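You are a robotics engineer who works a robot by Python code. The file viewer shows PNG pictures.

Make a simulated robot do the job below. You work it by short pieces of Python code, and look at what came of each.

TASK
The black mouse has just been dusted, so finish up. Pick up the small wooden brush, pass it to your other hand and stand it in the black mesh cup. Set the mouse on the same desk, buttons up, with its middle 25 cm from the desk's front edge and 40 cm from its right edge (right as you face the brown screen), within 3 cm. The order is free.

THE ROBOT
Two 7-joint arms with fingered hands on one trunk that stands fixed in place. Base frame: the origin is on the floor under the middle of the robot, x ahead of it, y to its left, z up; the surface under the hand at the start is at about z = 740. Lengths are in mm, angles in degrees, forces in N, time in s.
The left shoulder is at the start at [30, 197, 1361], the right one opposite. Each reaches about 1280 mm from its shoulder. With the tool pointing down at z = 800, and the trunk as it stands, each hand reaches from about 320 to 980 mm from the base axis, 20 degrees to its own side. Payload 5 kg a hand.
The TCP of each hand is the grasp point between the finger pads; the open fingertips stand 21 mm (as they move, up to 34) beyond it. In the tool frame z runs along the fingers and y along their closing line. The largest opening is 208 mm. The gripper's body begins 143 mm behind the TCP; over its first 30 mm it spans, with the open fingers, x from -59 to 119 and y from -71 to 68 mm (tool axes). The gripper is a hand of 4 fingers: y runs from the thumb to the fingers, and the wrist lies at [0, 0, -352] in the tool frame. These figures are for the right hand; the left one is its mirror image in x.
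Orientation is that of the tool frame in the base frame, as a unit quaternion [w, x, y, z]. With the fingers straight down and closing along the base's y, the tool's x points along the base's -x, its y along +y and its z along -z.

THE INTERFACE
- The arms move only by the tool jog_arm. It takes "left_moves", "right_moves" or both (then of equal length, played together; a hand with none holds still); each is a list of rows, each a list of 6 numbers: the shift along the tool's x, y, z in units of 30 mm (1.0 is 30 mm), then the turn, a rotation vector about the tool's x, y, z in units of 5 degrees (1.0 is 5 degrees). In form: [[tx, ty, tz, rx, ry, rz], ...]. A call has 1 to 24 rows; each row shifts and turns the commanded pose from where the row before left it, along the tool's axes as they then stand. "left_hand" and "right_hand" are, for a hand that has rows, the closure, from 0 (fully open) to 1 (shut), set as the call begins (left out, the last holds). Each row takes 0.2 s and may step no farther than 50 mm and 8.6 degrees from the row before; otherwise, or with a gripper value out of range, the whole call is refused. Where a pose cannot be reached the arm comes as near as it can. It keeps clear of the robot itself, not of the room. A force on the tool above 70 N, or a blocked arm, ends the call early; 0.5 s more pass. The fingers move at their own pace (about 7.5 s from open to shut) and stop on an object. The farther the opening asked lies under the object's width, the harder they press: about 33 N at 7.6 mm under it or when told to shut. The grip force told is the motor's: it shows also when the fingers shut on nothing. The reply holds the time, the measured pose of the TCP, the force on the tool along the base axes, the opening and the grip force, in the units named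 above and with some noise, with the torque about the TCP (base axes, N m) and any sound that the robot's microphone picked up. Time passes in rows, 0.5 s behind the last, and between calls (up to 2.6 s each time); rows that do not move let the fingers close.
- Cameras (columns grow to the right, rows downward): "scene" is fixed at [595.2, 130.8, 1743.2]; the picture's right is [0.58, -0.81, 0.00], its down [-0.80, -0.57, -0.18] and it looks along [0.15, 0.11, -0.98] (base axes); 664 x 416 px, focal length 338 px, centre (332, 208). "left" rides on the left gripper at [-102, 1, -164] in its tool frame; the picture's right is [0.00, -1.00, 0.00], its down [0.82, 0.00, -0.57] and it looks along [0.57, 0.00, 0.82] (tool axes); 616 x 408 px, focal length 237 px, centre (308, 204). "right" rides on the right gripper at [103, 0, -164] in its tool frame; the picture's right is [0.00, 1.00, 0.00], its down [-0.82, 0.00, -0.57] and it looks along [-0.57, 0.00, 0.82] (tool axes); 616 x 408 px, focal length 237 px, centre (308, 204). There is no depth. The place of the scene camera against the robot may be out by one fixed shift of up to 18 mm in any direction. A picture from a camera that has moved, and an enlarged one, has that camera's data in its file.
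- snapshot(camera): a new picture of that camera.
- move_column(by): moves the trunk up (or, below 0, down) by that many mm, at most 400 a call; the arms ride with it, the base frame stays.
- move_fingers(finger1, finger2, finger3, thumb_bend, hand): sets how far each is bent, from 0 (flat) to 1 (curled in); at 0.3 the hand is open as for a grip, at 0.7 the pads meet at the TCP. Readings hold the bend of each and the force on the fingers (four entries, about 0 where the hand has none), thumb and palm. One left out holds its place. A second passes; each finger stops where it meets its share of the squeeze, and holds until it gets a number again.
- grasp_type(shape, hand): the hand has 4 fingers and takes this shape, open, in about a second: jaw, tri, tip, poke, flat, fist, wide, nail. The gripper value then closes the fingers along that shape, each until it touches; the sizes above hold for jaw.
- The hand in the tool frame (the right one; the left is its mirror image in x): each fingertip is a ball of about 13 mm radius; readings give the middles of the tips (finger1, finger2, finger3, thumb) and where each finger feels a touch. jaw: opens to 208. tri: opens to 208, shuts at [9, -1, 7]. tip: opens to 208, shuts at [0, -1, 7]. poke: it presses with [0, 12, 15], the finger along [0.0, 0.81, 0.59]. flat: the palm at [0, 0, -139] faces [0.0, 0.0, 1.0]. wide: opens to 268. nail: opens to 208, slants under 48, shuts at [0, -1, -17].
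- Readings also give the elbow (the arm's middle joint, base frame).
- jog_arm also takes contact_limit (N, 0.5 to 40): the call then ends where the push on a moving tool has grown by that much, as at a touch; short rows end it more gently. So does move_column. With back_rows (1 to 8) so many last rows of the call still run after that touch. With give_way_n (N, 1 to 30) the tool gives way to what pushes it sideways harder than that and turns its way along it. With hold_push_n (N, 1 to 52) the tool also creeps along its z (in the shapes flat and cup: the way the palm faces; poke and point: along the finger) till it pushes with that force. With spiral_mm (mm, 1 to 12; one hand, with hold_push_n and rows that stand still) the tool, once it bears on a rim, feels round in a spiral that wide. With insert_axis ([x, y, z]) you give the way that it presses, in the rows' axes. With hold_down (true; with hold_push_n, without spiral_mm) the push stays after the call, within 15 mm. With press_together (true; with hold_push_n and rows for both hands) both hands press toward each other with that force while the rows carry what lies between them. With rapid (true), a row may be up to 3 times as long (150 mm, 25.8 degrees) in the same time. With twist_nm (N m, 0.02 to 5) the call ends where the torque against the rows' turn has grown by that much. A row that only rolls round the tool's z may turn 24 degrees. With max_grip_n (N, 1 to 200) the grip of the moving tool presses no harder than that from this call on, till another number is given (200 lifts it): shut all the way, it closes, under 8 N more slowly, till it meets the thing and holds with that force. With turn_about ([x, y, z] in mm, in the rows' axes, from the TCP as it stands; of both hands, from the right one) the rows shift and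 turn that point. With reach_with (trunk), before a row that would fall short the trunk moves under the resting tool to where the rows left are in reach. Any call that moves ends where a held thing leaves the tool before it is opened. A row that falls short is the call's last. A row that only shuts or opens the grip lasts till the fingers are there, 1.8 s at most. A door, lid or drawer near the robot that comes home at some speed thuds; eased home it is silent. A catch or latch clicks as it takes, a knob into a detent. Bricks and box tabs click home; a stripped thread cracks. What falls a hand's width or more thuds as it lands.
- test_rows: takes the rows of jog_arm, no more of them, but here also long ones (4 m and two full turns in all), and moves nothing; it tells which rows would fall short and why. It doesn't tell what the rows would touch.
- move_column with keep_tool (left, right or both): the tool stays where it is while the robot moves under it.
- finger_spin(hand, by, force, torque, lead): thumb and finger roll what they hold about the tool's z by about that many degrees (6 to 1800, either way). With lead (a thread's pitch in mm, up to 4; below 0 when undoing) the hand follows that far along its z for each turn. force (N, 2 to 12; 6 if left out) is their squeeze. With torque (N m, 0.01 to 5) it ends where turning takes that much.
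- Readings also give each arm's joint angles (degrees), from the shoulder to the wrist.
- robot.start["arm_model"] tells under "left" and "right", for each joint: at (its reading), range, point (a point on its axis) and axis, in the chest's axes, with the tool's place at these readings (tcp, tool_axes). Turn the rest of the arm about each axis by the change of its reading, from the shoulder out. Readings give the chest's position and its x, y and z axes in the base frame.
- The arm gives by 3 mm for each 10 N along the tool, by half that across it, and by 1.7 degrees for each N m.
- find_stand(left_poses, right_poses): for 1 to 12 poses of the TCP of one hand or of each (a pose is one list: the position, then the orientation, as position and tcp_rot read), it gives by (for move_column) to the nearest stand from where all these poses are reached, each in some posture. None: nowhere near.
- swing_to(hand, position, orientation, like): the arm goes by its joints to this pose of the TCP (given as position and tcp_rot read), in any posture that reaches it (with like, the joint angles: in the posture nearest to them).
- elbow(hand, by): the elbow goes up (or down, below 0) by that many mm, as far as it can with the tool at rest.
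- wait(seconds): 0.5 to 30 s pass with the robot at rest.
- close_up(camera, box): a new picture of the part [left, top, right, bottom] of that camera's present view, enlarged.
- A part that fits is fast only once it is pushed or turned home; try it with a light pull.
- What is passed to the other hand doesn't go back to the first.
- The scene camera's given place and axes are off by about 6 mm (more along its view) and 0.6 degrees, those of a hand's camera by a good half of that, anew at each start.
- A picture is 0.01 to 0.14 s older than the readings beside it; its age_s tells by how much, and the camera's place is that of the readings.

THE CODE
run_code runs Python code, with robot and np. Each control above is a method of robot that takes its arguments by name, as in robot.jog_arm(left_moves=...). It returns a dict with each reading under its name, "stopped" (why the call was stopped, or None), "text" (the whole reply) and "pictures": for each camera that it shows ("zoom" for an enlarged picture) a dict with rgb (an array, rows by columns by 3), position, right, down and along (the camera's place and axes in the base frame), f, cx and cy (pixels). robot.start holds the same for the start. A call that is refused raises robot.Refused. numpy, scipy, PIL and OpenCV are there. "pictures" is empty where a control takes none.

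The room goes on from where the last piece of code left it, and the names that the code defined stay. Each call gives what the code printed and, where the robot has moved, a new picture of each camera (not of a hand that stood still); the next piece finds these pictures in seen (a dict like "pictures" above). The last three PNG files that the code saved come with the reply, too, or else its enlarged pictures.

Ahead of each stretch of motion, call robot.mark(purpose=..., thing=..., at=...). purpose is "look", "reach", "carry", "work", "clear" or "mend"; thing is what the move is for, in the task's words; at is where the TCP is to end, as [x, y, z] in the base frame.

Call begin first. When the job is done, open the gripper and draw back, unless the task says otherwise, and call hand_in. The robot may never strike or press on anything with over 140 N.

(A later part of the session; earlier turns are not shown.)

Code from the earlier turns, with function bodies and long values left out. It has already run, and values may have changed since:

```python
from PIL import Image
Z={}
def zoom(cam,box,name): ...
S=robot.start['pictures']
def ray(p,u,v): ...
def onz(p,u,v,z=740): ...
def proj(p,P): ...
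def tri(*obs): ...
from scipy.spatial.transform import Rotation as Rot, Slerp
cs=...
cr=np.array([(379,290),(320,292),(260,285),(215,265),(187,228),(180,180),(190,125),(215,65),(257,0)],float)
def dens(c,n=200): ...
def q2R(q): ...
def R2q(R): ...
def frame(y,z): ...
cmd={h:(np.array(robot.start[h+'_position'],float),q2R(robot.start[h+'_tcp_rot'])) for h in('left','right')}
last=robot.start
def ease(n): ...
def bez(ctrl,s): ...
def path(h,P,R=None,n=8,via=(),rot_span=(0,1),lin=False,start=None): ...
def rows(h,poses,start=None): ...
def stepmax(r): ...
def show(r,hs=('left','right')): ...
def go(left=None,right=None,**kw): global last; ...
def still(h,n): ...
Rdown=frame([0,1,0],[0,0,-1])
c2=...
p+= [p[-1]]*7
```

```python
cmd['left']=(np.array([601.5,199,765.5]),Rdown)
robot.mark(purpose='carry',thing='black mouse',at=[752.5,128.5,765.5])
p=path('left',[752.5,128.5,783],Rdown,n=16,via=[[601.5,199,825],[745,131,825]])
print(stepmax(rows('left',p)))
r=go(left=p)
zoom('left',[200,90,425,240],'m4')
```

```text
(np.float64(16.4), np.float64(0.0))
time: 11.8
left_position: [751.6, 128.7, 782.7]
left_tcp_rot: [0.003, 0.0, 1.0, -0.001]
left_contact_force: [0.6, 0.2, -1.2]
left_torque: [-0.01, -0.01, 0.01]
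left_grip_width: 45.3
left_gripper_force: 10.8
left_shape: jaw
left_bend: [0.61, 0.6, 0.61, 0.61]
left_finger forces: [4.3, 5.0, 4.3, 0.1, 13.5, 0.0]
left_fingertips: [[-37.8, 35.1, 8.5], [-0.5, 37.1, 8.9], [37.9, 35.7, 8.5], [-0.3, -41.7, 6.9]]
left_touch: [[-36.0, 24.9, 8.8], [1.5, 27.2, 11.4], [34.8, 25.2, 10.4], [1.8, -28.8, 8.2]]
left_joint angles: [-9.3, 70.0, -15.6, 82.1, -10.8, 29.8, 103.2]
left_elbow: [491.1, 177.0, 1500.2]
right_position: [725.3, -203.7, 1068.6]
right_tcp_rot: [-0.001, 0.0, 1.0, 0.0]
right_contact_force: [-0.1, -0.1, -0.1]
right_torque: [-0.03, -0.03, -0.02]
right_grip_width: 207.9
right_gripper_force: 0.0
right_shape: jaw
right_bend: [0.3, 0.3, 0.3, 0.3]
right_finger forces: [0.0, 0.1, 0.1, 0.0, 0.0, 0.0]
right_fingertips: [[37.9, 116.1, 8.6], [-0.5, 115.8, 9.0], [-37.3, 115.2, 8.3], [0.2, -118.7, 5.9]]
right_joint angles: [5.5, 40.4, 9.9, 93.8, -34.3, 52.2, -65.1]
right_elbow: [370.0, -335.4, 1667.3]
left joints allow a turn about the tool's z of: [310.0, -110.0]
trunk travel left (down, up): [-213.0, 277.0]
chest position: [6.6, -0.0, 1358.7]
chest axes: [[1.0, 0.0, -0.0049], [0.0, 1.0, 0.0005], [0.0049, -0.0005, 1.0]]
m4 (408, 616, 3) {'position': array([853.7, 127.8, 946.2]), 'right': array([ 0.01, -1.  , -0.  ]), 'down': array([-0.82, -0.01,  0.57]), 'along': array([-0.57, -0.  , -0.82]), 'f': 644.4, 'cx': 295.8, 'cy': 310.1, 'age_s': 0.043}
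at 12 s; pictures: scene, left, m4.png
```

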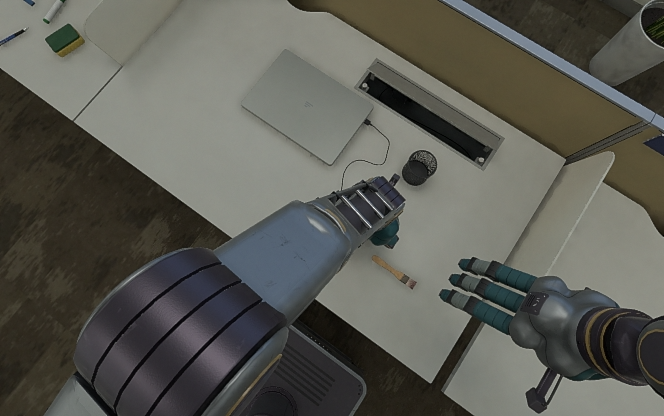

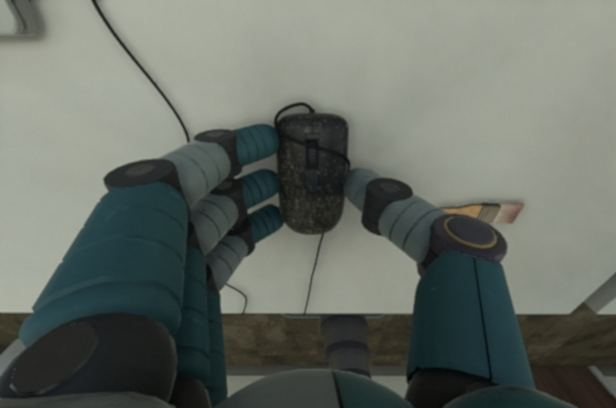

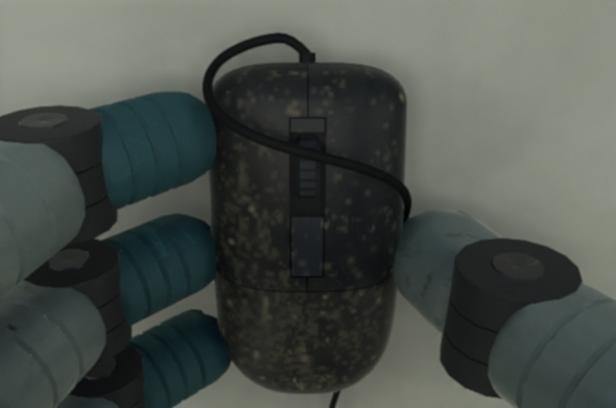

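```python
L2=seen['left']
print([onz(L2,u,v,742)[:2].round(1).tolist() for u,v in [(323,235),(316,262),(310,286),(305,313)]])
print([onz(Z['m4'],335,395,z)[:2].round(1).tolist() for z in (742,750,758)],[onz(Z['m4'],407,212,z)[:2].round(1).tolist() for z in (760,770,780)])
print('mouse',[onz(Z['m4'],u,v,773)[:2].round(1).tolist() for u,v in [(308,63),(213,130),(406,125),(215,290),(398,290),(355,382),(308,392)]])
zoom('left',[526,260,616,320],'cornerL')
zoom('right',[400,40,580,160],'mR2')
zoom('scene',[340,200,440,290],'mS2')
```

```text
[[670.1, 109.5], [624.8, 116.3], [576.7, 123.3], [510.9, 130.2]]
[[669.9, 110.1], [677.1, 110.8], [684.3, 111.5]] [[763.8, 92.0], [768.6, 93.9], [773.4, 95.8]]
mouse [[812.1, 124.4], [794.3, 150.1], [796.0, 97.5], [742.3, 152.9], [742.7, 94.5], [704.0, 105.9], [699.2, 122.5]]
cornerL (408, 616, 3) {'position': array([853.6, 127.9, 946.4]), 'right': array([ 0.01, -1.  , -0.  ]), 'down': array([-0.82, -0.01,  0.57]), 'along': array([-0.57, -0.  , -0.82]), 'f': 1611.0, 'cx': -1478.4, 'cy': -380.8, 'age_s': 0.039}
mR2 (408, 616, 3) {'position': array([ 623.8, -202.3, 1231.4]), 'right': array([ 0.,  1., -0.]), 'down': array([ 0.82, -0.  ,  0.57]), 'along': array([ 0.57, -0.  , -0.82]), 'f': 805.5, 'cx': -310.8, 'cy': 557.6, 'age_s': 0.023}
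mS2 (416, 664, 3) {'position': array([ 595.2,  130.8, 1743.2]), 'right': array([ 0.58, -0.81,  0.  ]), 'down': array([-0.8 , -0.57, -0.18]), 'along': array([ 0.15,  0.11, -0.98]), 'f': 1563.0, 'cx': 63.9, 'cy': 37.0, 'age_s': 0.026}
at 12 s; pictures: cornerL.png, mR2.png, mS2.png
```

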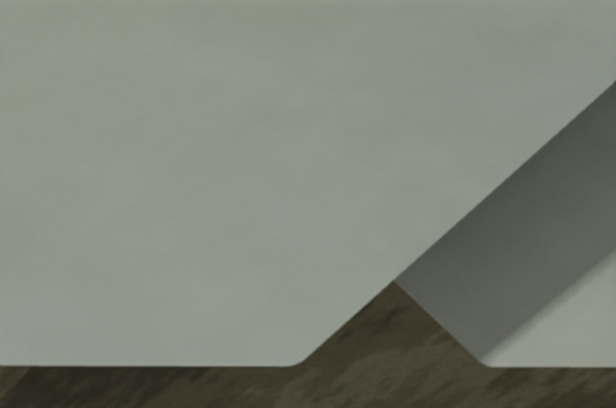

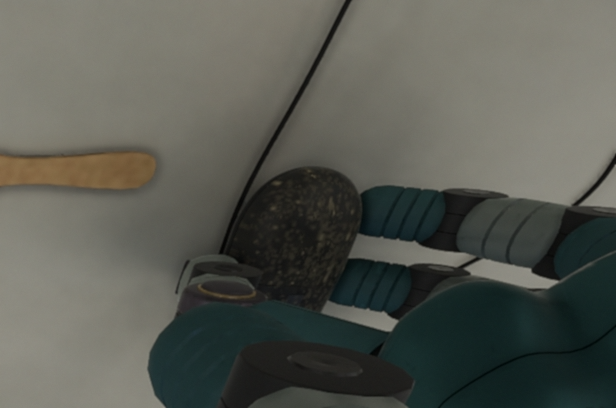

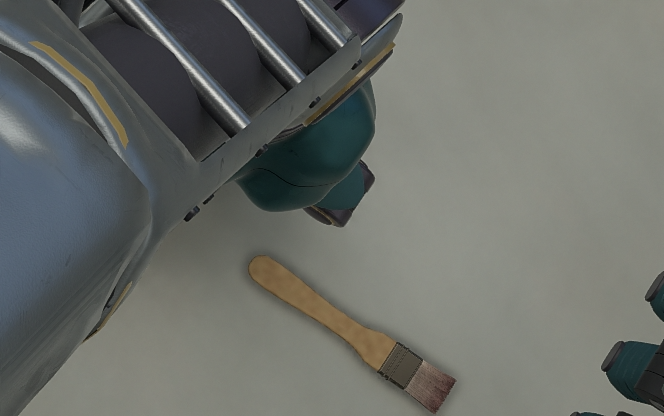

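```python
print('corner',onz(Z['cornerL'],298,366),onz(Z['cornerL'],615,82),onz(Z['cornerL'],0,365))
print('corner tri',tri((Z['cornerL'],298,366),(Z['corner0'],249,319)))
for z in (742,750,758): print(z,[onz(Z['mR2'],u,v,z)[:2].round(1).tolist() for u,v in [(348,0),(300,92),(262,160),(240,205),(223,252)]])
print('brush tip',onz(Z['mR2'],157,167,745))
```

```text
corner [ 508.24 -279.23  740.  ] [ 606.05 -278.85  740.  ] [ 508.15 -211.14  740.  ]
corner tri (array([ 508.6, -272.6,  741. ]), [4.1, 4.1])
742 [[625.5, 126.7], [665.4, 119.8], [697.9, 112.8], [721.0, 109.6], [746.7, 109.6]]
750 [[625.5, 121.3], [664.7, 114.5], [696.7, 107.6], [719.5, 104.5], [744.7, 104.5]]
758 [[625.5, 115.9], [664.1, 109.3], [695.5, 102.5], [717.9, 99.4], [742.7, 99.4]]
brush tip [700.74  54.53 745.  ]
at 12 s; pictures: none, as the robot has not moved
```

```python
Rm=Rot.from_euler('z',-10,degrees=True)*Rdown
robot.mark(purpose='carry',thing='black mouse',at=[754,133,765])
p=path('left',[754.5,133,765],Rm,n=7,via=[[754.5,133,774]],rot_span=(0,0.6),lin=True)
r=go(left=p,contact_limit=4)
zoom('right',[430,60,550,140],'mR3')
```

```text
time: 14.0
left_position: [755.7, 133.8, 765.3]
left_tcp_rot: [0.0, 0.084, 0.996, 0.001]
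left_contact_force: [0.1, 0.0, 1.0]
left_torque: [-0.02, 0.06, 0.04]
left_grip_width: 45.3
left_gripper_force: 10.2
left_shape: jaw
left_bend: [0.61, 0.6, 0.61, 0.61]
left_finger forces: [4.3, 5.2, 4.5, 0.1, 13.9, 0.0]
left_fingertips: [[-37.8, 35.1, 8.5], [-0.5, 37.1, 8.9], [37.9, 35.7, 8.5], [-0.3, -41.7, 6.9]]
left_touch: [[-36.5, 25.5, 8.7], [1.5, 27.4, 11.8], [33.9, 25.0, 10.0], [1.6, -29.1, 8.0]]
left_joint angles: [-7.2, 71.6, -13.7, 80.0, -14.1, 30.3, 95.3]
left_elbow: [491.6, 190.5, 1483.4]
right_position: [725.3, -203.6, 1068.6]
right_tcp_rot: [-0.001, 0.0, 1.0, 0.0]
right_contact_force: [-0.5, 0.0, 0.2]
right_torque: [-0.01, 0.0, 0.0]
right_grip_width: 207.9
right_gripper_force: 0.0
right_shape: jaw
right_bend: [0.3, 0.3, 0.3, 0.3]
right_finger forces: [0.0, 0.0, 0.0, 0.0, 0.0, 0.0]
right_fingertips: [[37.9, 116.1, 8.6], [-0.5, 115.8, 9.0], [-37.3, 115.2, 8.3], [0.2, -118.7, 5.9]]
right_joint angles: [5.5, 40.4, 9.9, 93.8, -34.3, 52.2, -65.1]
right_elbow: [370.2, -336.3, 1665.9]
left joints allow a turn about the tool's z of: [300.0, -120.0]
trunk travel left (down, up): [-213.0, 277.0]
chest position: [6.5, -0.0, 1358.7]
chest axes: [[1.0, 0.0, -0.0048], [0.0, 1.0, 0.0005], [0.0048, -0.0005, 1.0]]
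stopped in row 7 (left hand): the force on the tool changed by as much as was asked; the commanded pose now lies on the row's line, as far along as the tool got
mR3 (408, 616, 3) {'position': array([ 623.9, -202.2, 1231.2]), 'right': array([ 0.,  1., -0.]), 'down': array([ 0.82, -0.  ,  0.57]), 'along': array([ 0.57, -0.  , -0.82]), 'f': 1208.3, 'cx': -620.2, 'cy': 734.4, 'age_s': 0.046}
at 14 s; pictures: scene, left, mR3.png
```

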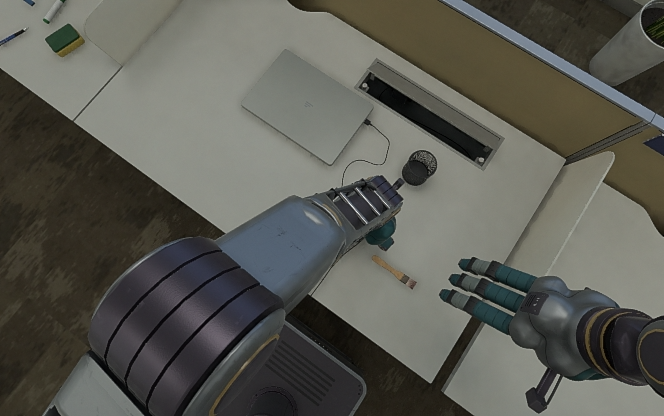

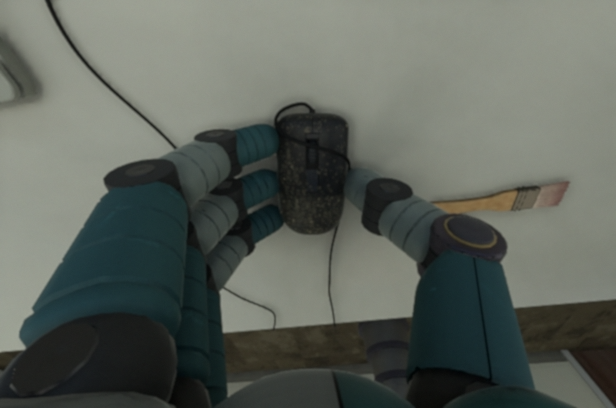

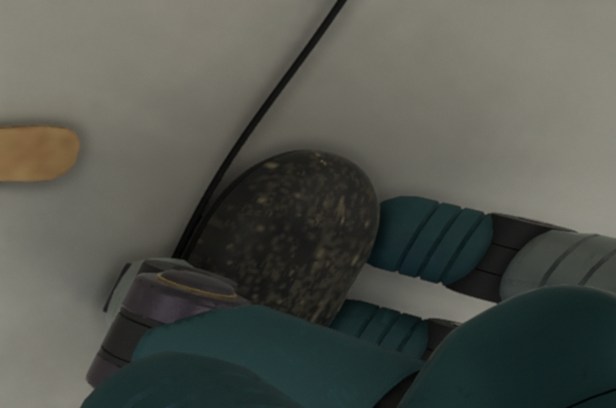

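```python
robot.mark(purpose='clear',thing='black mouse',at=[750,125,835])
p=still('left',5)+path('left',[750,125,835],Rm,n=7,via=[[755.7,133.8,820]])
r=go(left=p,left_hand=0.56)
print('divider',tri((S['scene'],613,154),(S['right'],277,342)))
print([onz(S['right'],u,v,740).round(0).tolist() for u,v in [(266,111)]])
def ony(p,u,v,y):
    o,d=ray(p,u,v); return o+d*(y-o[1])/d[1]
print([ony(S['scene'],u,v,-280).round(0).tolist() for u,v in [(613,154),(590,205),(548,272)]])
print([ony(S['right'],u,v,-281).round(0).tolist() for u,v in [(266,111),(250,130),(245,160),(255,240),(272,335)]])
```

```text
time: 17.5
left_position: [748.6, 124.8, 834.1]
left_tcp_rot: [0.001, 0.088, 0.996, 0.001]
left_contact_force: [0.2, 0.7, 1.3]
left_torque: [0.04, -0.02, -0.02]
left_grip_width: 91.6
left_gripper_force: 0.1
left_shape: jaw
left_bend: [0.52, 0.52, 0.52, 0.52]
left_finger forces: [0.0, 0.0, 0.0, 0.0, 0.1, 0.0]
left_fingertips: [[-37.1, 57.6, 9.0], [0.2, 58.1, 8.8], [36.4, 58.2, 9.2], [-0.2, -61.7, 4.7]]
left_joint angles: [-10.3, 64.9, -14.3, 85.2, -13.4, 32.4, 95.3]
left_elbow: [473.3, 185.8, 1541.0]
right_position: [725.3, -203.7, 1068.6]
right_tcp_rot: [-0.001, 0.0, 1.0, 0.0]
right_contact_force: [0.2, -0.6, -0.5]
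right_torque: [-0.02, 0.01, 0.01]
right_grip_width: 207.9
right_gripper_force: 0.2
right_shape: jaw
right_bend: [0.3, 0.3, 0.3, 0.3]
right_finger forces: [0.0, 0.0, 0.0, 0.0, 0.0, 0.1]
right_fingertips: [[37.9, 116.1, 8.6], [-0.5, 115.8, 9.0], [-37.3, 115.2, 8.3], [0.2, -118.7, 5.9]]
right_joint angles: [5.5, 40.4, 9.9, 93.8, -34.3, 52.3, -65.1]
right_elbow: [370.2, -336.3, 1665.9]
left joints allow a turn about the tool's z of: [300.0, -120.0]
trunk travel left (down, up): [-213.0, 277.0]
chest position: [6.3, -0.1, 1358.6]
chest axes: [[1.0, 0.0, -0.0047], [0.0, 1.0, 0.0006], [0.0047, -0.0006, 1.0]]
divider (array([1235.4, -274.1,  943.3]), [5.1, 5.1])
[[740.0, -284.0, 740.0]]
[[1251.0, -280.0, 920.0], [1081.0, -280.0, 949.0], [887.0, -280.0, 941.0]]
[[736.0, -281.0, 756.0], [727.0, -281.0, 902.0], [750.0, -281.0, 950.0], [873.0, -281.0, 968.0], [1158.0, -281.0, 968.0]]
at 17 s; pictures: scene, left
```

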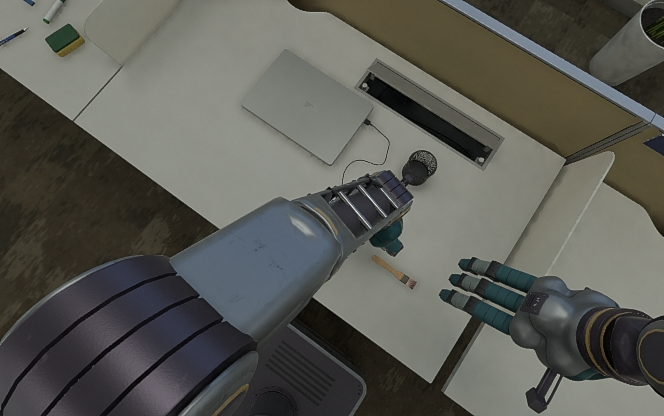

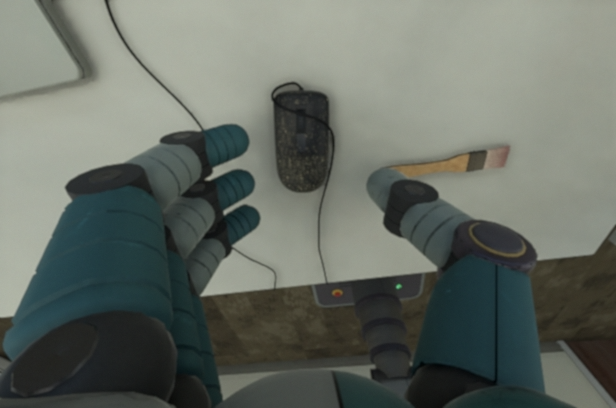

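```python
L3=seen['left']
a,b=onz(L3,301,91,754),onz(L3,301,192,754);print('mouse ends',a,b,(a+b)/2)
print('front',onz(L3,300,286),'corner',onz(L3,593,256))
robot.mark(purpose='reach',thing='small wooden brush',at=[703,0,760])
r=robot.grasp_type(shape='nail',hand='left');last=r
print(r['text'])
for c in('left','scene'):
    s=robot.snapshot(camera=c)['pictures'][c];Image.fromarray(s['rgb']).save(c+'_s.png')
```

```text
mouse ends [812.77 120.18 754.  ] [703.6  140.97 754.  ] [758.19 130.58 754.  ]
front [507.17 180.51 740.  ] corner [ 503.67 -281.37  740.  ]
time: 18.4
left_position: [748.7, 124.9, 833.9]
left_tcp_rot: [0.0, 0.088, 0.996, 0.002]
left_contact_force: [0.2, 0.3, 0.4]
left_torque: [0.05, 0.0, 0.0]
left_grip_width: 201.9
left_gripper_force: 0.0
left_shape: nail
left_bend: [0.05, 0.3, 0.06, 0.32]
left_finger forces: [0.1, 0.0, 0.1, 0.0, 0.1, 0.0]
left_fingertips: [[-36.7, 155.4, -13.7], [-0.1, 116.4, 8.9], [37.4, 155.8, -13.5], [0.2, -115.9, 6.8]]
left_joint angles: [-10.3, 65.0, -14.3, 85.1, -13.4, 32.6, 95.3]
left_elbow: [476.0, 184.5, 1536.8]
right_position: [725.3, -203.6, 1068.6]
right_tcp_rot: [-0.001, 0.0, 1.0, 0.0]
right_contact_force: [0.2, -0.7, -0.5]
right_torque: [-0.01, 0.04, 0.0]
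right_grip_width: 207.9
right_gripper_force: 0.0
right_shape: jaw
right_bend: [0.3, 0.3, 0.3, 0.3]
right_finger forces: [0.0, 0.0, 0.0, 0.1, 0.0, 0.0]
right_fingertips: [[37.9, 116.1, 8.6], [-0.5, 115.8, 9.0], [-37.3, 115.2, 8.3], [0.2, -118.7, 5.9]]
right_joint angles: [5.5, 40.4, 9.9, 93.8, -34.3, 52.2, -65.1]
right_elbow: [370.2, -336.3, 1665.9]
trunk travel left (down, up): [-213.0, 277.0]
chest position: [6.4, -0.0, 1358.6]
chest axes: [[1.0, 0.0, -0.0048], [0.0, 1.0, 0.0005], [0.0048, -0.0005, 1.0]]
at 18 s; pictures: scene, left, left_s.png, scene_s.png
```

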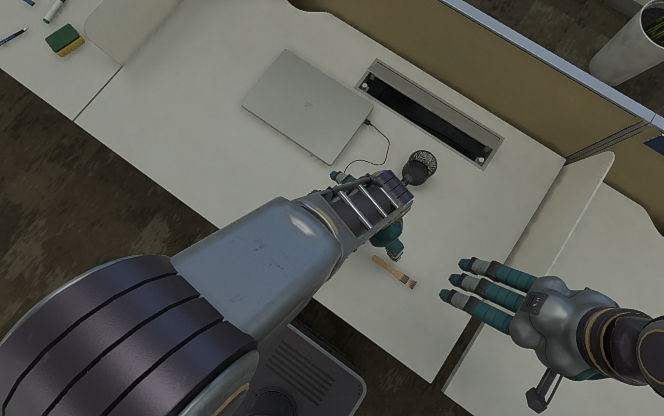

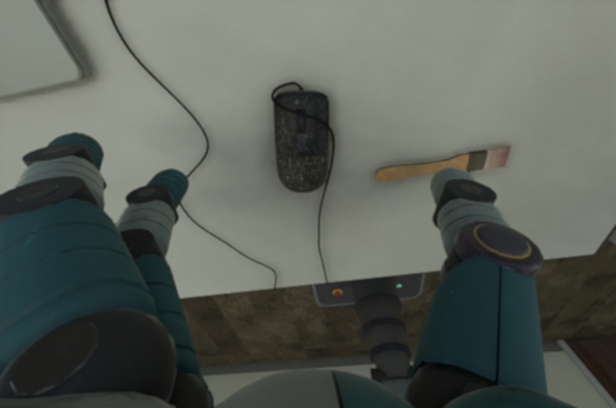

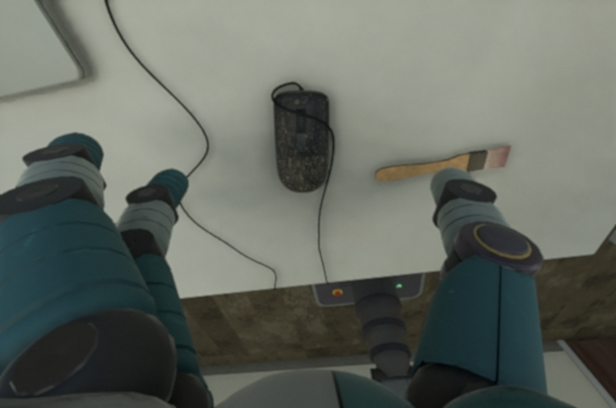

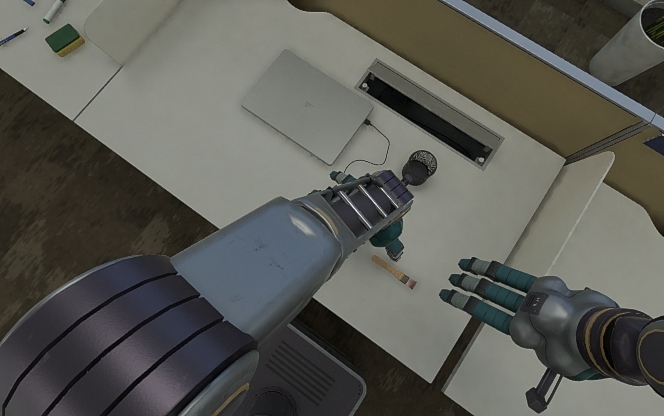

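```python
cmd['left']=(np.array(last['left_position'],float),Rm)
cmd['right']=(np.array(last['right_position'],float),Rdown)
al=np.radians(45);be=np.radians(30)
Rpick=frame([1,0,0],[0,0,-1])
zL=np.array([0,-np.sin(al),-np.cos(al)]);RLh=frame([1,0,0],zL);hdir=RLh.apply([1,0,0])
zR=np.cos(be)*hdir+np.sin(be)*np.array([1,0,0]);RRh=frame(zL,zR)
RRc=frame([0,-1,0],[np.sin(be),0,-np.cos(be)])
print(hdir,zR,np.degrees((RRh*Rdown.inv()).as_rotvec()),np.degrees((RRh*Rdown.inv()).magnitude()))
rv=(RRh*Rdown.inv()).as_rotvec();ang=np.linalg.norm(rv)
if rv[2]>0: rv=rv/ang*(ang-2*np.pi)
print(np.degrees(rv),np.degrees(np.linalg.norm(rv)))
def RRs(s): return Rot.from_rotvec(rv*s)*Rdown
PLh=np.array([730,40,950.]);PF=PLh-59*hdir;PRh=PF-7*zR
Pw=np.array([690,-190,1090.])
seq=[(cmd['right'][0]*(1-s)+Pw*s,RRs(0.75*s)) for s in np.linspace(0,1,7)[1:]]
seq+=[(Pw*(1-s)+(PRh-80*hdir)*s,RRs(0.75+0.25*s)) for s in (0.33,0.66,1)]+[(PRh,RRh),(np.array([850,50,1000.]),RRc),(np.array([979,95,985.]),RRc),(np.array([979,95,862.]),RRc)]
print(robot.test_rows(right_moves=rows('right',seq))['text'])
seqL=[(np.array([703,0,790.])*s+cmd['left'][0]*(1-s),Slerp([0,1],Rot.concatenate([Rm,Rpick]))(s)) for s in np.linspace(0,1,7)[1:]]+[(np.array([703,0,745.]),Rpick),(np.array([703,0,790.]),Rpick),((np.array([703,0,790.])+PLh)/2,Slerp([0,1],Rot.concatenate([Rpick,RLh]))(.5)),(PLh,RLh),(PLh,RLh),(PLh,RLh)]
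seqR=seq[:6]+[seq[5]]*2+seq[6:10]
print(robot.test_rows(left_moves=rows('left',seqL),right_moves=rows('right',seqR))['text'])
```

```text
[ 0.    0.71 -0.71] [ 0.5   0.61 -0.61] [-40.52 -62.64 151.23] 168.6315524275831
[  45.99   71.09 -171.62] 191.36844757241684
right hand would fall short: row 11, 12, 13 (row 11: the arm would meet the other arm; short by 68.0 mm and 23.0 degrees; the last pose is in reach with the trunk moved by -100.0 mm; with reach_with the robot looks for a place from which the rows are in reach)
right fingertips at the last pose, as now bent (base frame): [[1014.0, -19.0, 875.0], [982.0, -19.0, 856.0], [950.0, -20.0, 838.0], [980.0, 216.0, 859.0]]
every row is in reach
left fingertips at the last pose, as now bent (base frame): [[887.0, 23.0, 987.0], [846.0, 33.0, 945.0], [886.0, 75.0, 934.0], [613.0, 35.0, 946.0]]
right fingertips at the last pose, as now bent (base frame): [[761.0, -94.0, 924.0], [729.0, -81.0, 911.0], [697.0, -68.0, 898.0], [728.0, 83.0, 1079.0]]
at 18 s; pictures: scene
```

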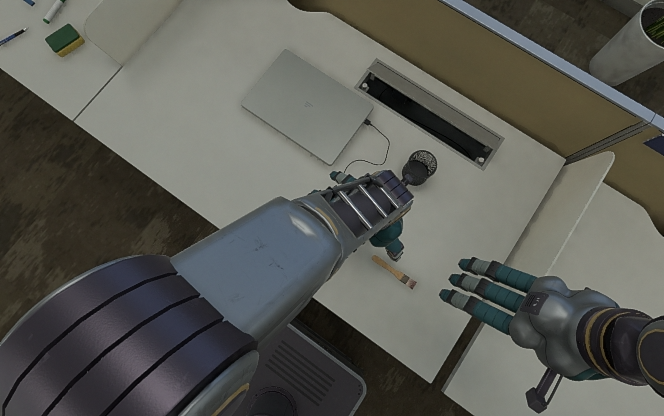

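```python
Lout=(np.array([700,300,1060.]),frame([1,0,0],[0,-0.4,-0.9]))
print(robot.test_rows(left_moves=rows('left',seqL+[(PLh-80*zL,RLh),Lout,Lout,Lout]),right_moves=rows('right',seqR+[seqR[-1]]+seq[10:]))['text'])
def spheres(h,P,R,op=117):
    s=1 if h=='right' else -1
    pts=[]
    def seg(a,b,r,n=5):
        for t in np.linspace(0,1,n): pts.append((np.array(a)*(1-t)+np.array(b)*t,r))
    for x in(-37,37): seg([x,164,-18],[x,55,-140],17,8)
    seg([0,op,8],[0,max(op,55),-60],16);seg([0,max(op,55),-60],[0,50,-140],20)
    seg([0,-op,8],[0,-max(op,55),-60],16);seg([0,-max(op,55),-60],[0,-50,-140],22)
    seg([0,0,-175],[0,0,-200],72,2);seg([0,0,-220],[0,0,-400],58)
    seg([s*103,0,-168],[s*50,0,-190],25)
    return np.array([P+R.apply(p) for p,r in pts]),np.array([r for p,r in pts])
def clear(L,Rr,opL=117,opR=117):
    a,ra=spheres('left',*L,opL);b,rb=spheres('right',*Rr,opR)
    d=(np.linalg.norm(a[:,None]-b[None],axis=2)-ra[:,None]-rb[None]).min()
    lo=np.array([722,-292,740]);hi=np.array([1260,-272,970])
    dv=(np.linalg.norm(b-np.clip(b,lo,hi),axis=1)-rb).min()
    return round(d),round(dv)
n=24
Pw=np.array([690,-215,1095.])
pL=path('left',[703.5,0,785],Rpick,n=n,via=[[715,20,838]],rot_span=(0,0.85))
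tt=np.arange(1,n+1)/n;ss=0.55*tt+0.45*(3*tt**2-2*tt**3)
pR=[(bez([cmd['right'][0],[710,-235,1085],Pw],s),RRs(0.8*s)) for s in ss]
print(stepmax(rows('left',pL)),stepmax(rows('right',pR)))
print([clear(a,b) for a,b in zip(pL,pR)])
print([min((spheres('left',*a)[0][:,2]-spheres('left',*a)[1])).round() for a in pL][::3])
print(robot.test_rows(left_moves=rows('left',pL),right_moves=rows('right',pR))['text'])
```

```text
every row is in reach
left fingertips at the last pose, as now bent (base frame): [[856.0, 271.0, 1089.0], [816.0, 296.0, 1053.0], [856.0, 339.0, 1058.0], [583.0, 297.0, 1054.0]]
right fingertips at the last pose, as now bent (base frame): [[1014.0, -19.0, 875.0], [982.0, -19.0, 856.0], [950.0, -20.0, 838.0], [980.0, 216.0, 859.0]]
(np.float64(8.3), np.float64(5.2)) (np.float64(2.7), np.float64(7.8))
[(88, 79), (86, 79), (83, 80), (80, 83), (80, 88), (84, 94), (92, 102), (103, 111), (115, 121), (120, 131), (126, 125), (129, 108), (133, 92), (138, 78), (143, 67), (149, 58), (154, 51), (153, 45), (138, 42), (124, 41), (110, 41), (99, 41), (90, 40), (83, 40)]
[np.float64(810.0), np.float64(810.0), np.float64(810.0), np.float64(807.0), np.float64(802.0), np.float64(792.0), np.float64(779.0), np.float64(767.0)]
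every row is in reach
left fingertips at the last pose, as now bent (base frame): [[861.0, -38.0, 800.0], [820.0, -1.0, 777.0], [860.0, 36.0, 799.0], [587.0, -1.0, 778.0]]
right fingertips at the last pose, as now bent (base frame): [[786.0, -272.0, 1052.0], [757.0, -281.0, 1031.0], [728.0, -289.0, 1010.0], [622.0, -135.0, 1156.0]]
at 18 s; pictures: scene
```

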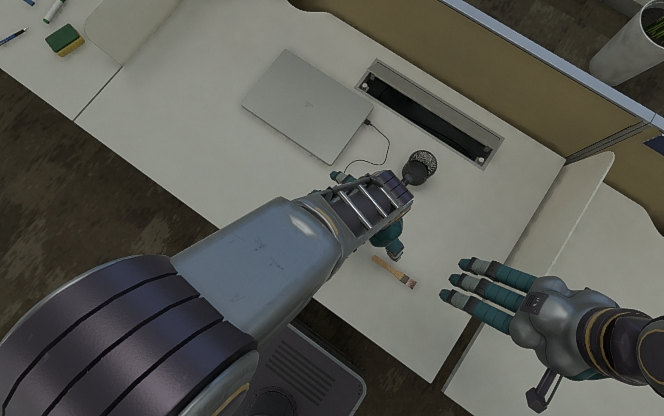

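```python
Pw=np.array([685,-210,1115.])
pR=[(bez([cmd['right'][0],[710,-225,1100],Pw],s),RRs(0.8*s)) for s in ss]
print(min(clear(a,b)[0] for a,b in zip(pL,pR)),min(clear(a,b)[1] for a,b in zip(pL,pR)))
t=robot.test_rows(left_moves=rows('left',pL),right_moves=rows('right',pR))['text'];print(t)
assert t.startswith('every')
robot.mark(purpose='reach',thing='small wooden brush',at=[703.5,0,748])
robot.grasp_type(shape='tip',hand='right')
r=go(left=pL,right=pR,left_hand=0.875,right_hand=0.8)
```

```text
78 49
every row is in reach
left fingertips at the last pose, as now bent (base frame): [[861.0, -38.0, 800.0], [820.0, -1.0, 777.0], [860.0, 36.0, 799.0], [587.0, -1.0, 778.0]]
right fingertips at the last pose, as now bent (base frame): [[781.0, -267.0, 1072.0], [752.0, -276.0, 1051.0], [723.0, -284.0, 1030.0], [616.0, -130.0, 1176.0]]
time: 24.5
left_position: [703.8, -1.7, 785.5]
left_tcp_rot: [-0.001, 0.705, 0.709, 0.001]
left_contact_force: [0.4, 0.1, 0.4]
left_torque: [-0.01, 0.01, 0.0]
left_grip_width: 25.4
left_gripper_force: 0.1
left_shape: nail
left_bend: [0.0, 0.7, 0.0, 0.56]
left_finger forces: [0.0, 0.0, 0.0, 0.0, 0.1, 0.0]
left_fingertips: [[-36.8, 164.0, -20.5], [0.1, 26.2, -14.6], [36.9, 163.6, -20.2], [0.2, -28.9, -17.7]]
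left_joint angles: [-9.7, 70.7, -0.4, 86.4, -38.9, 32.1, 44.6]
left_elbow: [489.1, 164.3, 1498.2]
right_position: [684.9, -211.9, 1114.9]
right_tcp_rot: [-0.363, 0.871, 0.233, 0.235]
right_contact_force: [0.0, -0.5, -1.4]
right_torque: [0.03, -0.01, 0.02]
right_grip_width: 41.5
right_gripper_force: 0.0
right_shape: tip
right_bend: [0.0, 0.62, 0.0, 0.62]
right_finger forces: [0.1, 0.1, 0.0, 0.0, 0.0, 0.1]
right_fingertips: [[37.0, 164.5, -19.8], [-0.3, 34.4, 8.5], [-36.5, 163.9, -19.7], [0.6, -36.6, 6.3]]
right_joint angles: [29.6, 33.3, 5.9, 105.3, 40.9, 48.2, 3.0]
right_elbow: [290.5, -459.1, 1663.4]
left joints allow a turn about the tool's z of: [230.0, -200.0]
right joints allow a turn about the tool's z of: [180.0, -260.0]
trunk travel left (down, up): [-213.0, 277.0]
chest position: [5.1, -2.3, 1359.1]
chest axes: [[1.0, 0.0, -0.0043], [0.0, 1.0, 0.0016], [0.0043, -0.0016, 1.0]]
at 24 s; pictures: scene, right, left
```

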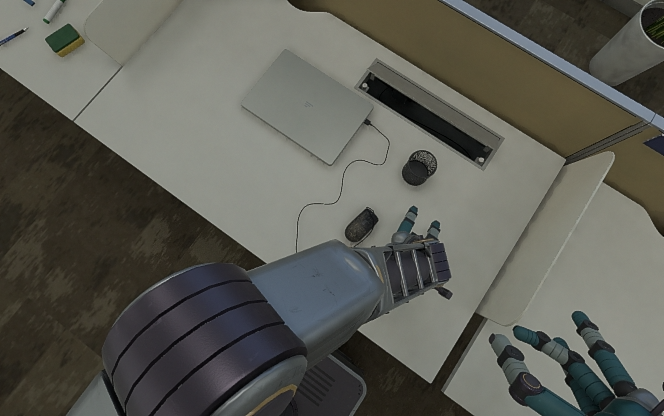

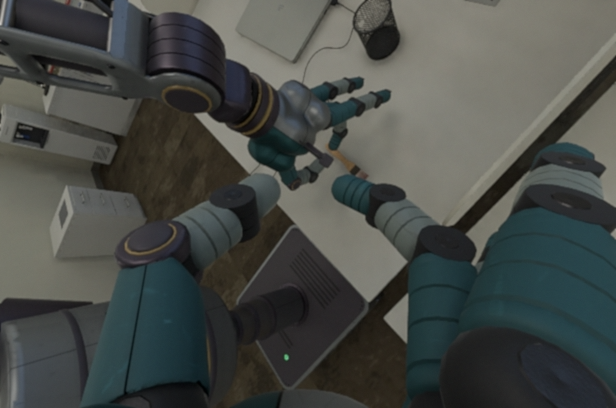

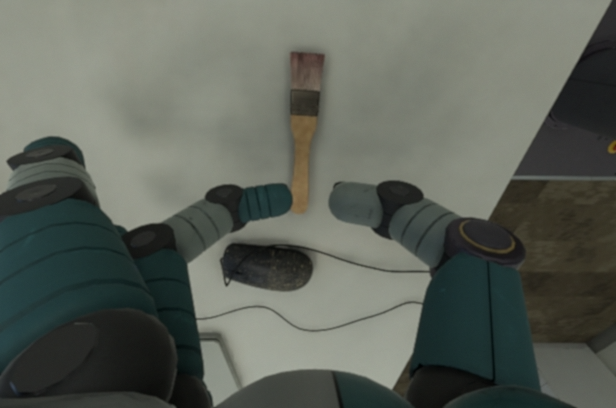

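```python
L4=seen['left'];R4=seen['right']
print({a:b for a,b in L4.items() if a!='rgb'})
zoom('left',[170,40,450,226],'b4')
zoom('left',[245,160,375,246],'b5')
zoom('right',[325,0,425,66],'cupR2')
```

```text
{'position': array([ 705.6, -106.1,  948.4]), 'right': array([-1.  , -0.01, -0.  ]), 'down': array([-0.01,  0.82,  0.57]), 'along': array([-0.01,  0.57, -0.82]), 'f': 236.9, 'cx': 308.0, 'cy': 204.0, 'age_s': 0.041}
b4 (408, 616, 3) {'position': array([ 705.6, -106.1,  948.5]), 'right': array([-1.  , -0.01, -0.  ]), 'down': array([-0.01,  0.82,  0.57]), 'along': array([-0.01,  0.57, -0.82]), 'f': 519.7, 'cx': 303.6, 'cy': 359.7, 'age_s': 0.039}
b5 (408, 616, 3) {'position': array([ 705.6, -106.1,  948.5]), 'right': array([-1.  , -0.01, -0.  ]), 'down': array([-0.01,  0.82,  0.57]), 'along': array([-0.01,  0.57, -0.82]), 'f': 1122.6, 'cx': 298.5, 'cy': 208.7, 'age_s': 0.039}
cupR2 (408, 616, 3) {'position': array([ 726.1, -307.5, 1276.2]), 'right': array([ 0.57, -0.63, -0.53]), 'down': array([-0.78, -0.62, -0.11]), 'along': array([-0.25,  0.47, -0.84]), 'f': 1459.4, 'cx': -104.7, 'cy': 1256.6, 'age_s': 0.023}
at 25 s; pictures: b4.png, b5.png, cupR2.png
```

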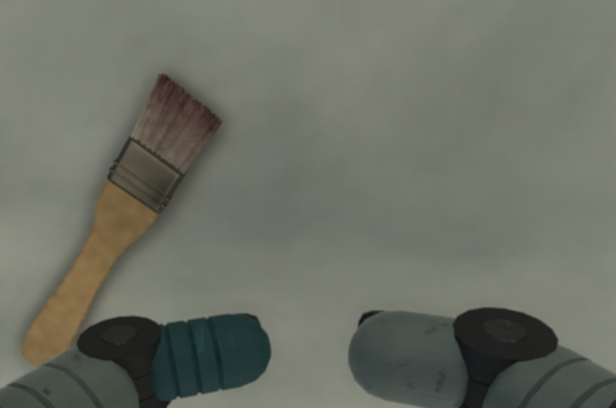

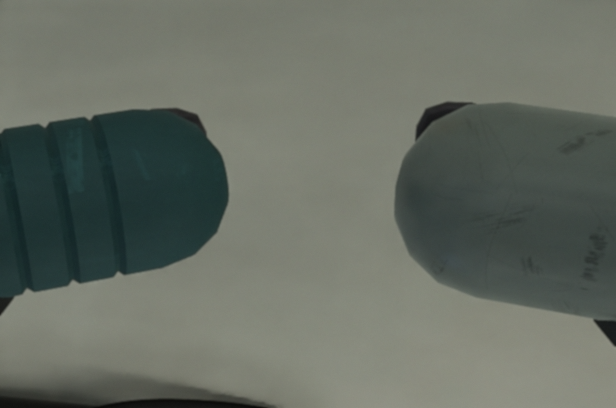

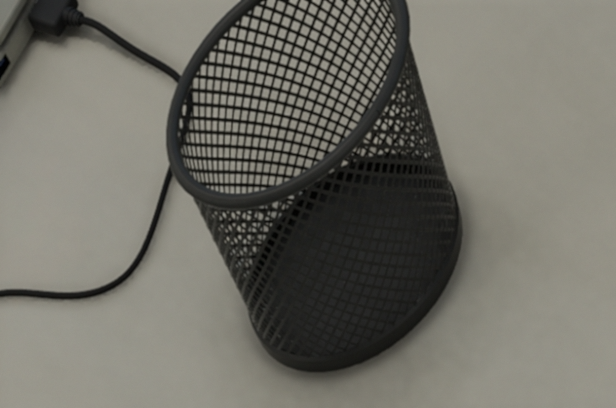

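```python
SN={}
for c in('left','scene'):
    s=robot.snapshot(camera=c)['pictures'][c];SN[c]=s;Image.fromarray(s['rgb']).save(c+'_s.png')
zoom('left',[110,60,340,212],'b6')
print([onz(Z['b4'],u,v,748)[:2].round(1).tolist() for u,v in [(161,73),(222,121),(108,178),(160,213),(35,362)]])
```

```text
b6 (408, 616, 3) {'position': array([ 705.6, -106.1,  948.5]), 'right': array([-1.  , -0.01, -0.  ]), 'down': array([-0.01,  0.82,  0.57]), 'along': array([-0.01,  0.57, -0.82]), 'f': 634.5, 'cx': 530.3, 'cy': 386.1, 'age_s': 0.039}
[[753.9, -84.5], [734.4, -69.6], [779.1, -49.3], [761.4, -36.0], [831.1, 36.3]]
at 25 s; pictures: left_s.png, scene_s.png, b6.png
```

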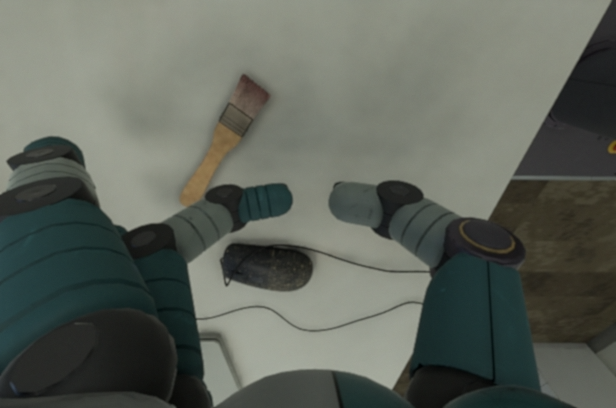

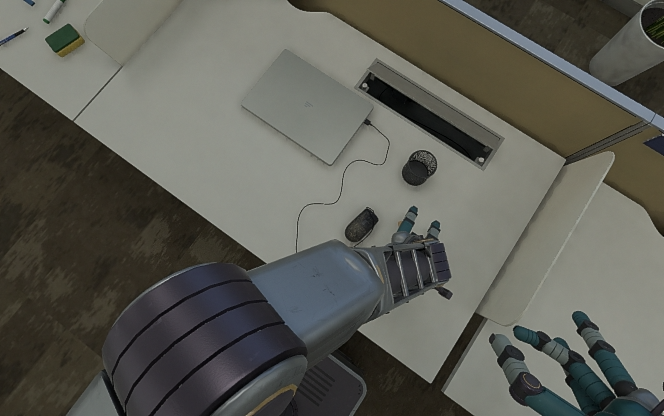

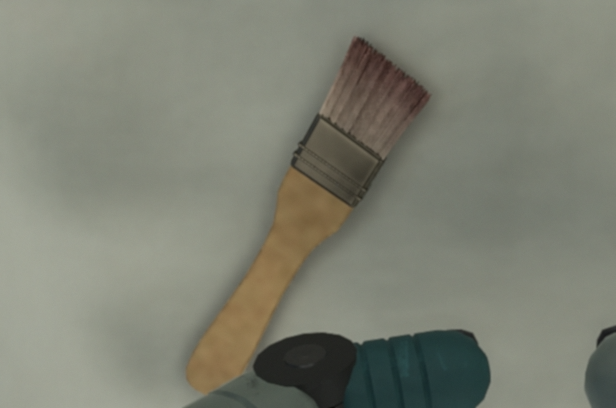

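```python
B=Z['b6']
be_=(onz(B,357,37,748)+onz(B,431,96,748))/2; fw=(onz(B,293,166,749)+onz(B,355,206,749))/2; hw=(onz(B,197,345,747)+onz(B,246,367,747))/2
d=hw-be_;d[2]=0;d/=np.linalg.norm(d);print(be_,fw,hw,d,np.degrees(np.arctan2(d[0],d[1])))
Pp=fw+50*d
Rpick=frame([d[1],-d[0],0],[0,0,-1]);print(Pp,Rpick.apply([1,0,0]))
cmd['left']=(np.array(last['left_position'],float),cmd['left'][1])
tgt=Pp+Rpick.apply([0,1.3,0]);tgt[2]=770
p=path('left',tgt,Rpick,n=9,via=[[tgt[0]-15,tgt[1],788]],rot_span=(0,0.9))
print(stepmax(rows('left',p)),[clear(a,cmd['right'],30,35)[0] for a in p])
robot.mark(purpose='reach',thing='small wooden brush',at=[float(tgt[0]),float(tgt[1]),744])
r=go(left=p)
zoom('left',[180,50,436,220],'b7')
```

```text
[744.01 -76.78 748.  ] [769.75 -42.88 749.  ] [820.15  21.84 747.  ] [0.61 0.79 0.  ] 37.6702500390359
[800.3  -3.3 749. ] [0.61 0.79 0.  ]
(np.float64(14.8), np.float64(6.1)) [112, 114, 118, 123, 129, 135, 141, 146, 149]
time: 27.3
left_position: [801.6, -3.8, 769.1]
left_tcp_rot: [0.0, 0.898, 0.441, 0.002]
left_contact_force: [-0.3, 0.2, -0.5]
left_torque: [0.01, -0.02, 0.02]
left_grip_width: 25.4
left_gripper_force: 0.1
left_shape: nail
left_bend: [0.0, 0.7, 0.0, 0.56]
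left_finger forces: [0.1, 0.0, 0.1, 0.0, 0.1, 0.0]
left_fingertips: [[-36.8, 164.0, -20.5], [0.0, 25.3, -14.8], [36.9, 163.6, -20.2], [0.2, -28.9, -17.7]]
left_joint angles: [-1.4, 80.2, 11.9, 64.5, -46.1, 46.8, 1.5]
left_elbow: [505.1, 191.9, 1407.4]
right_position: [685.2, -212.1, 1115.0]
right_tcp_rot: [-0.363, 0.872, 0.234, 0.232]
right_contact_force: [-0.2, -0.8, 0.1]
right_torque: [0.02, -0.01, -0.02]
right_grip_width: 41.5
right_gripper_force: 0.0
right_shape: tip
right_bend: [0.0, 0.62, 0.0, 0.62]
right_finger forces: [0.0, 0.1, 0.1, 0.0, 0.0, 0.1]
right_fingertips: [[37.0, 164.5, -19.8], [0.0, 33.7, 8.0], [-36.5, 163.9, -19.7], [0.6, -36.6, 6.3]]
right_joint angles: [29.5, 33.2, 5.9, 105.4, 40.8, 48.2, 3.1]
right_elbow: [289.9, -458.8, 1666.1]
left joints allow a turn about the tool's z of: [180.0, -220.0]
trunk travel left (down, up): [-213.0, 277.0]
chest position: [5.5, -2.2, 1359.0]
chest axes: [[1.0, 0.0, -0.0046], [0.0, 1.0, 0.0015], [0.0046, -0.0015, 1.0]]
b7 (408, 616, 3) {'position': array([738.6, -86.4, 932.5]), 'right': array([-0.79,  0.61, -0.  ]), 'down': array([0.5 , 0.65, 0.57]), 'along': array([ 0.35,  0.45, -0.82]), 'f': 568.6, 'cx': 308.0, 'cy': 369.6, 'age_s': 0.051}
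at 27 s; pictures: scene, left, b7.png
```

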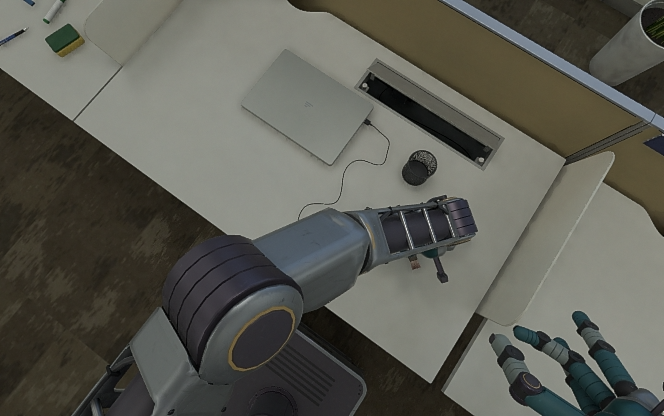

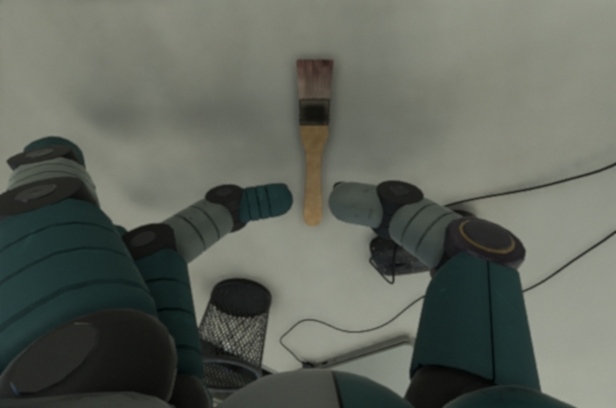

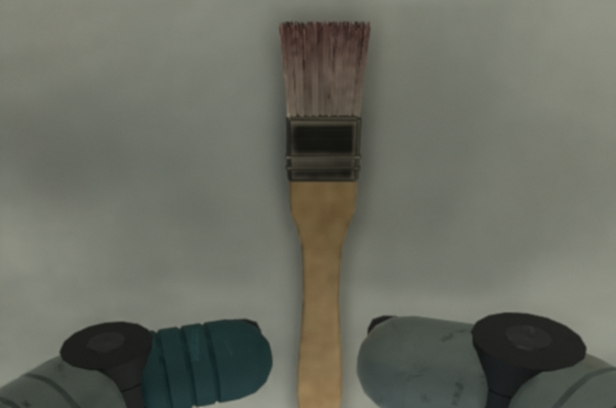

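```python
L5=seen['left']
Pm=np.array(last['left_position'],float);Rq=q2R(last['left_tcp_rot'])
for u,v in [(325,22),(324,117),(324,181),(321,270),(320,340)]:
    print(Rq.inv().apply(onz(Z['b7'],u,v,748)-Pm))
cmd['left']=(Pm,Rpick)
tgt=Pm+Rpick.apply([0,-2.0,0]);tgt[2]=745
robot.mark(purpose='reach',thing='small wooden brush',at=[float(tgt[0]),float(tgt[1]),741])
r=go(left=path('left',tgt,Rpick,n=5,via=[[tgt[0],tgt[1],762]]),contact_limit=4)
if not r['stopped']:
    r=go(left=still('left',6),hold_push_n=3)
zoom('left',[180,70,436,240],'b8')
```

```text
[-92.66  -3.85  20.76]
[-68.13  -4.11  20.85]
[-48.99  -4.54  20.92]
[-17.9   -4.16  21.03]
[11.16 -4.33 21.13]
time: 29.5
left_position: [799.3, -2.2, 746.4]
left_tcp_rot: [0.0, 0.898, 0.441, 0.003]
left_contact_force: [-0.3, 0.2, -0.1]
left_torque: [0.03, 0.04, -0.02]
left_grip_width: 25.4
left_gripper_force: 0.1
left_shape: nail
left_bend: [0.0, 0.7, 0.0, 0.56]
left_finger forces: [0.1, 0.0, 0.0, 0.1, 0.0, 0.0]
left_fingertips: [[-36.8, 164.0, -20.5], [0.0, 25.3, -14.8], [36.9, 163.6, -20.2], [0.2, -28.9, -17.7]]
left_joint angles: [-1.2, 82.2, 11.3, 63.3, -46.3, 45.6, 1.4]
left_elbow: [511.9, 185.8, 1389.1]
right_position: [685.2, -212.1, 1115.0]
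right_tcp_rot: [-0.363, 0.872, 0.234, 0.232]
right_contact_force: [0.1, 0.4, 0.2]
right_torque: [-0.06, -0.02, -0.01]
right_grip_width: 41.5
right_gripper_force: 0.0
right_shape: tip
right_bend: [0.0, 0.62, 0.0, 0.62]
right_finger forces: [0.0, 0.0, 0.0, 0.0, 0.1, 0.0]
right_fingertips: [[37.0, 164.5, -19.8], [0.0, 33.7, 8.0], [-36.5, 163.9, -19.7], [0.6, -36.6, 6.3]]
right_joint angles: [29.5, 33.2, 5.9, 105.3, 40.8, 48.2, 3.1]
right_elbow: [289.9, -458.8, 1666.1]
left joints allow a turn about the tool's z of: [180.0, -220.0]
trunk travel left (down, up): [-213.0, 277.0]
chest position: [5.6, -2.2, 1359.0]
chest axes: [[1.0, 0.0, -0.0046], [0.0, 1.0, 0.0015], [0.0046, -0.0015, 1.0]]
time: 31.0
left_position: [799.4, -2.3, 739.9]
left_tcp_rot: [0.0, 0.898, 0.441, 0.002]
left_contact_force: [0.5, -0.7, -0.3]
left_mean force: [0.02, 0.14, 0.07]
left_torque: [-0.02, 0.02, -0.03]
left_grip_width: 25.4
left_gripper_force: 0.1
left_shape: nail
left_bend: [0.0, 0.7, 0.0, 0.56]
left_finger forces: [0.0, 0.1, 0.0, 0.0, 0.0, 0.0]
left_fingertips: [[-36.8, 164.0, -20.5], [0.0, 25.3, -14.8], [36.9, 163.6, -20.2], [0.2, -28.9, -17.7]]
left_joint angles: [-1.1, 83.0, 11.2, 62.4, -46.3, 45.6, 1.1]
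left_elbow: [510.4, 186.2, 1381.2]
right_position: [685.2, -212.2, 1114.9]
right_tcp_rot: [-0.363, 0.872, 0.234, 0.232]
right_contact_force: [0.5, 0.0, 0.8]
right_mean force: [0.12, -0.15, -0.17]
right_torque: [0.03, -0.01, 0.03]
right_grip_width: 41.5
right_gripper_force: 0.1
right_shape: tip
right_bend: [0.0, 0.62, 0.0, 0.62]
right_finger forces: [0.1, 0.1, 0.0, 0.0, 0.0, 0.0]
right_fingertips: [[37.0, 164.5, -19.8], [0.0, 33.7, 8.0], [-36.5, 163.9, -19.7], [0.6, -36.6, 6.3]]
right_joint angles: [29.5, 33.2, 5.9, 105.4, 40.8, 48.2, 3.1]
right_elbow: [289.9, -458.8, 1666.1]
left joints allow a turn about the tool's z of: [180.0, -220.0]
trunk travel left (down, up): [-213.0, 277.0]
chest position: [5.6, -2.3, 1358.9]
chest axes: [[1.0, 0.0, -0.0046], [0.0, 1.0, 0.0016], [0.0046, -0.0016, 1.0]]
b8 (408, 616, 3) {'position': array([736. , -83.6, 903.3]), 'right': array([-0.79,  0.61, -0.  ]), 'down': array([0.5 , 0.65, 0.57]), 'along': array([ 0.35,  0.45, -0.82]), 'f': 568.6, 'cx': 308.0, 'cy': 321.6, 'age_s': 0.038}
at 31 s; pictures: scene, left, b8.png
```

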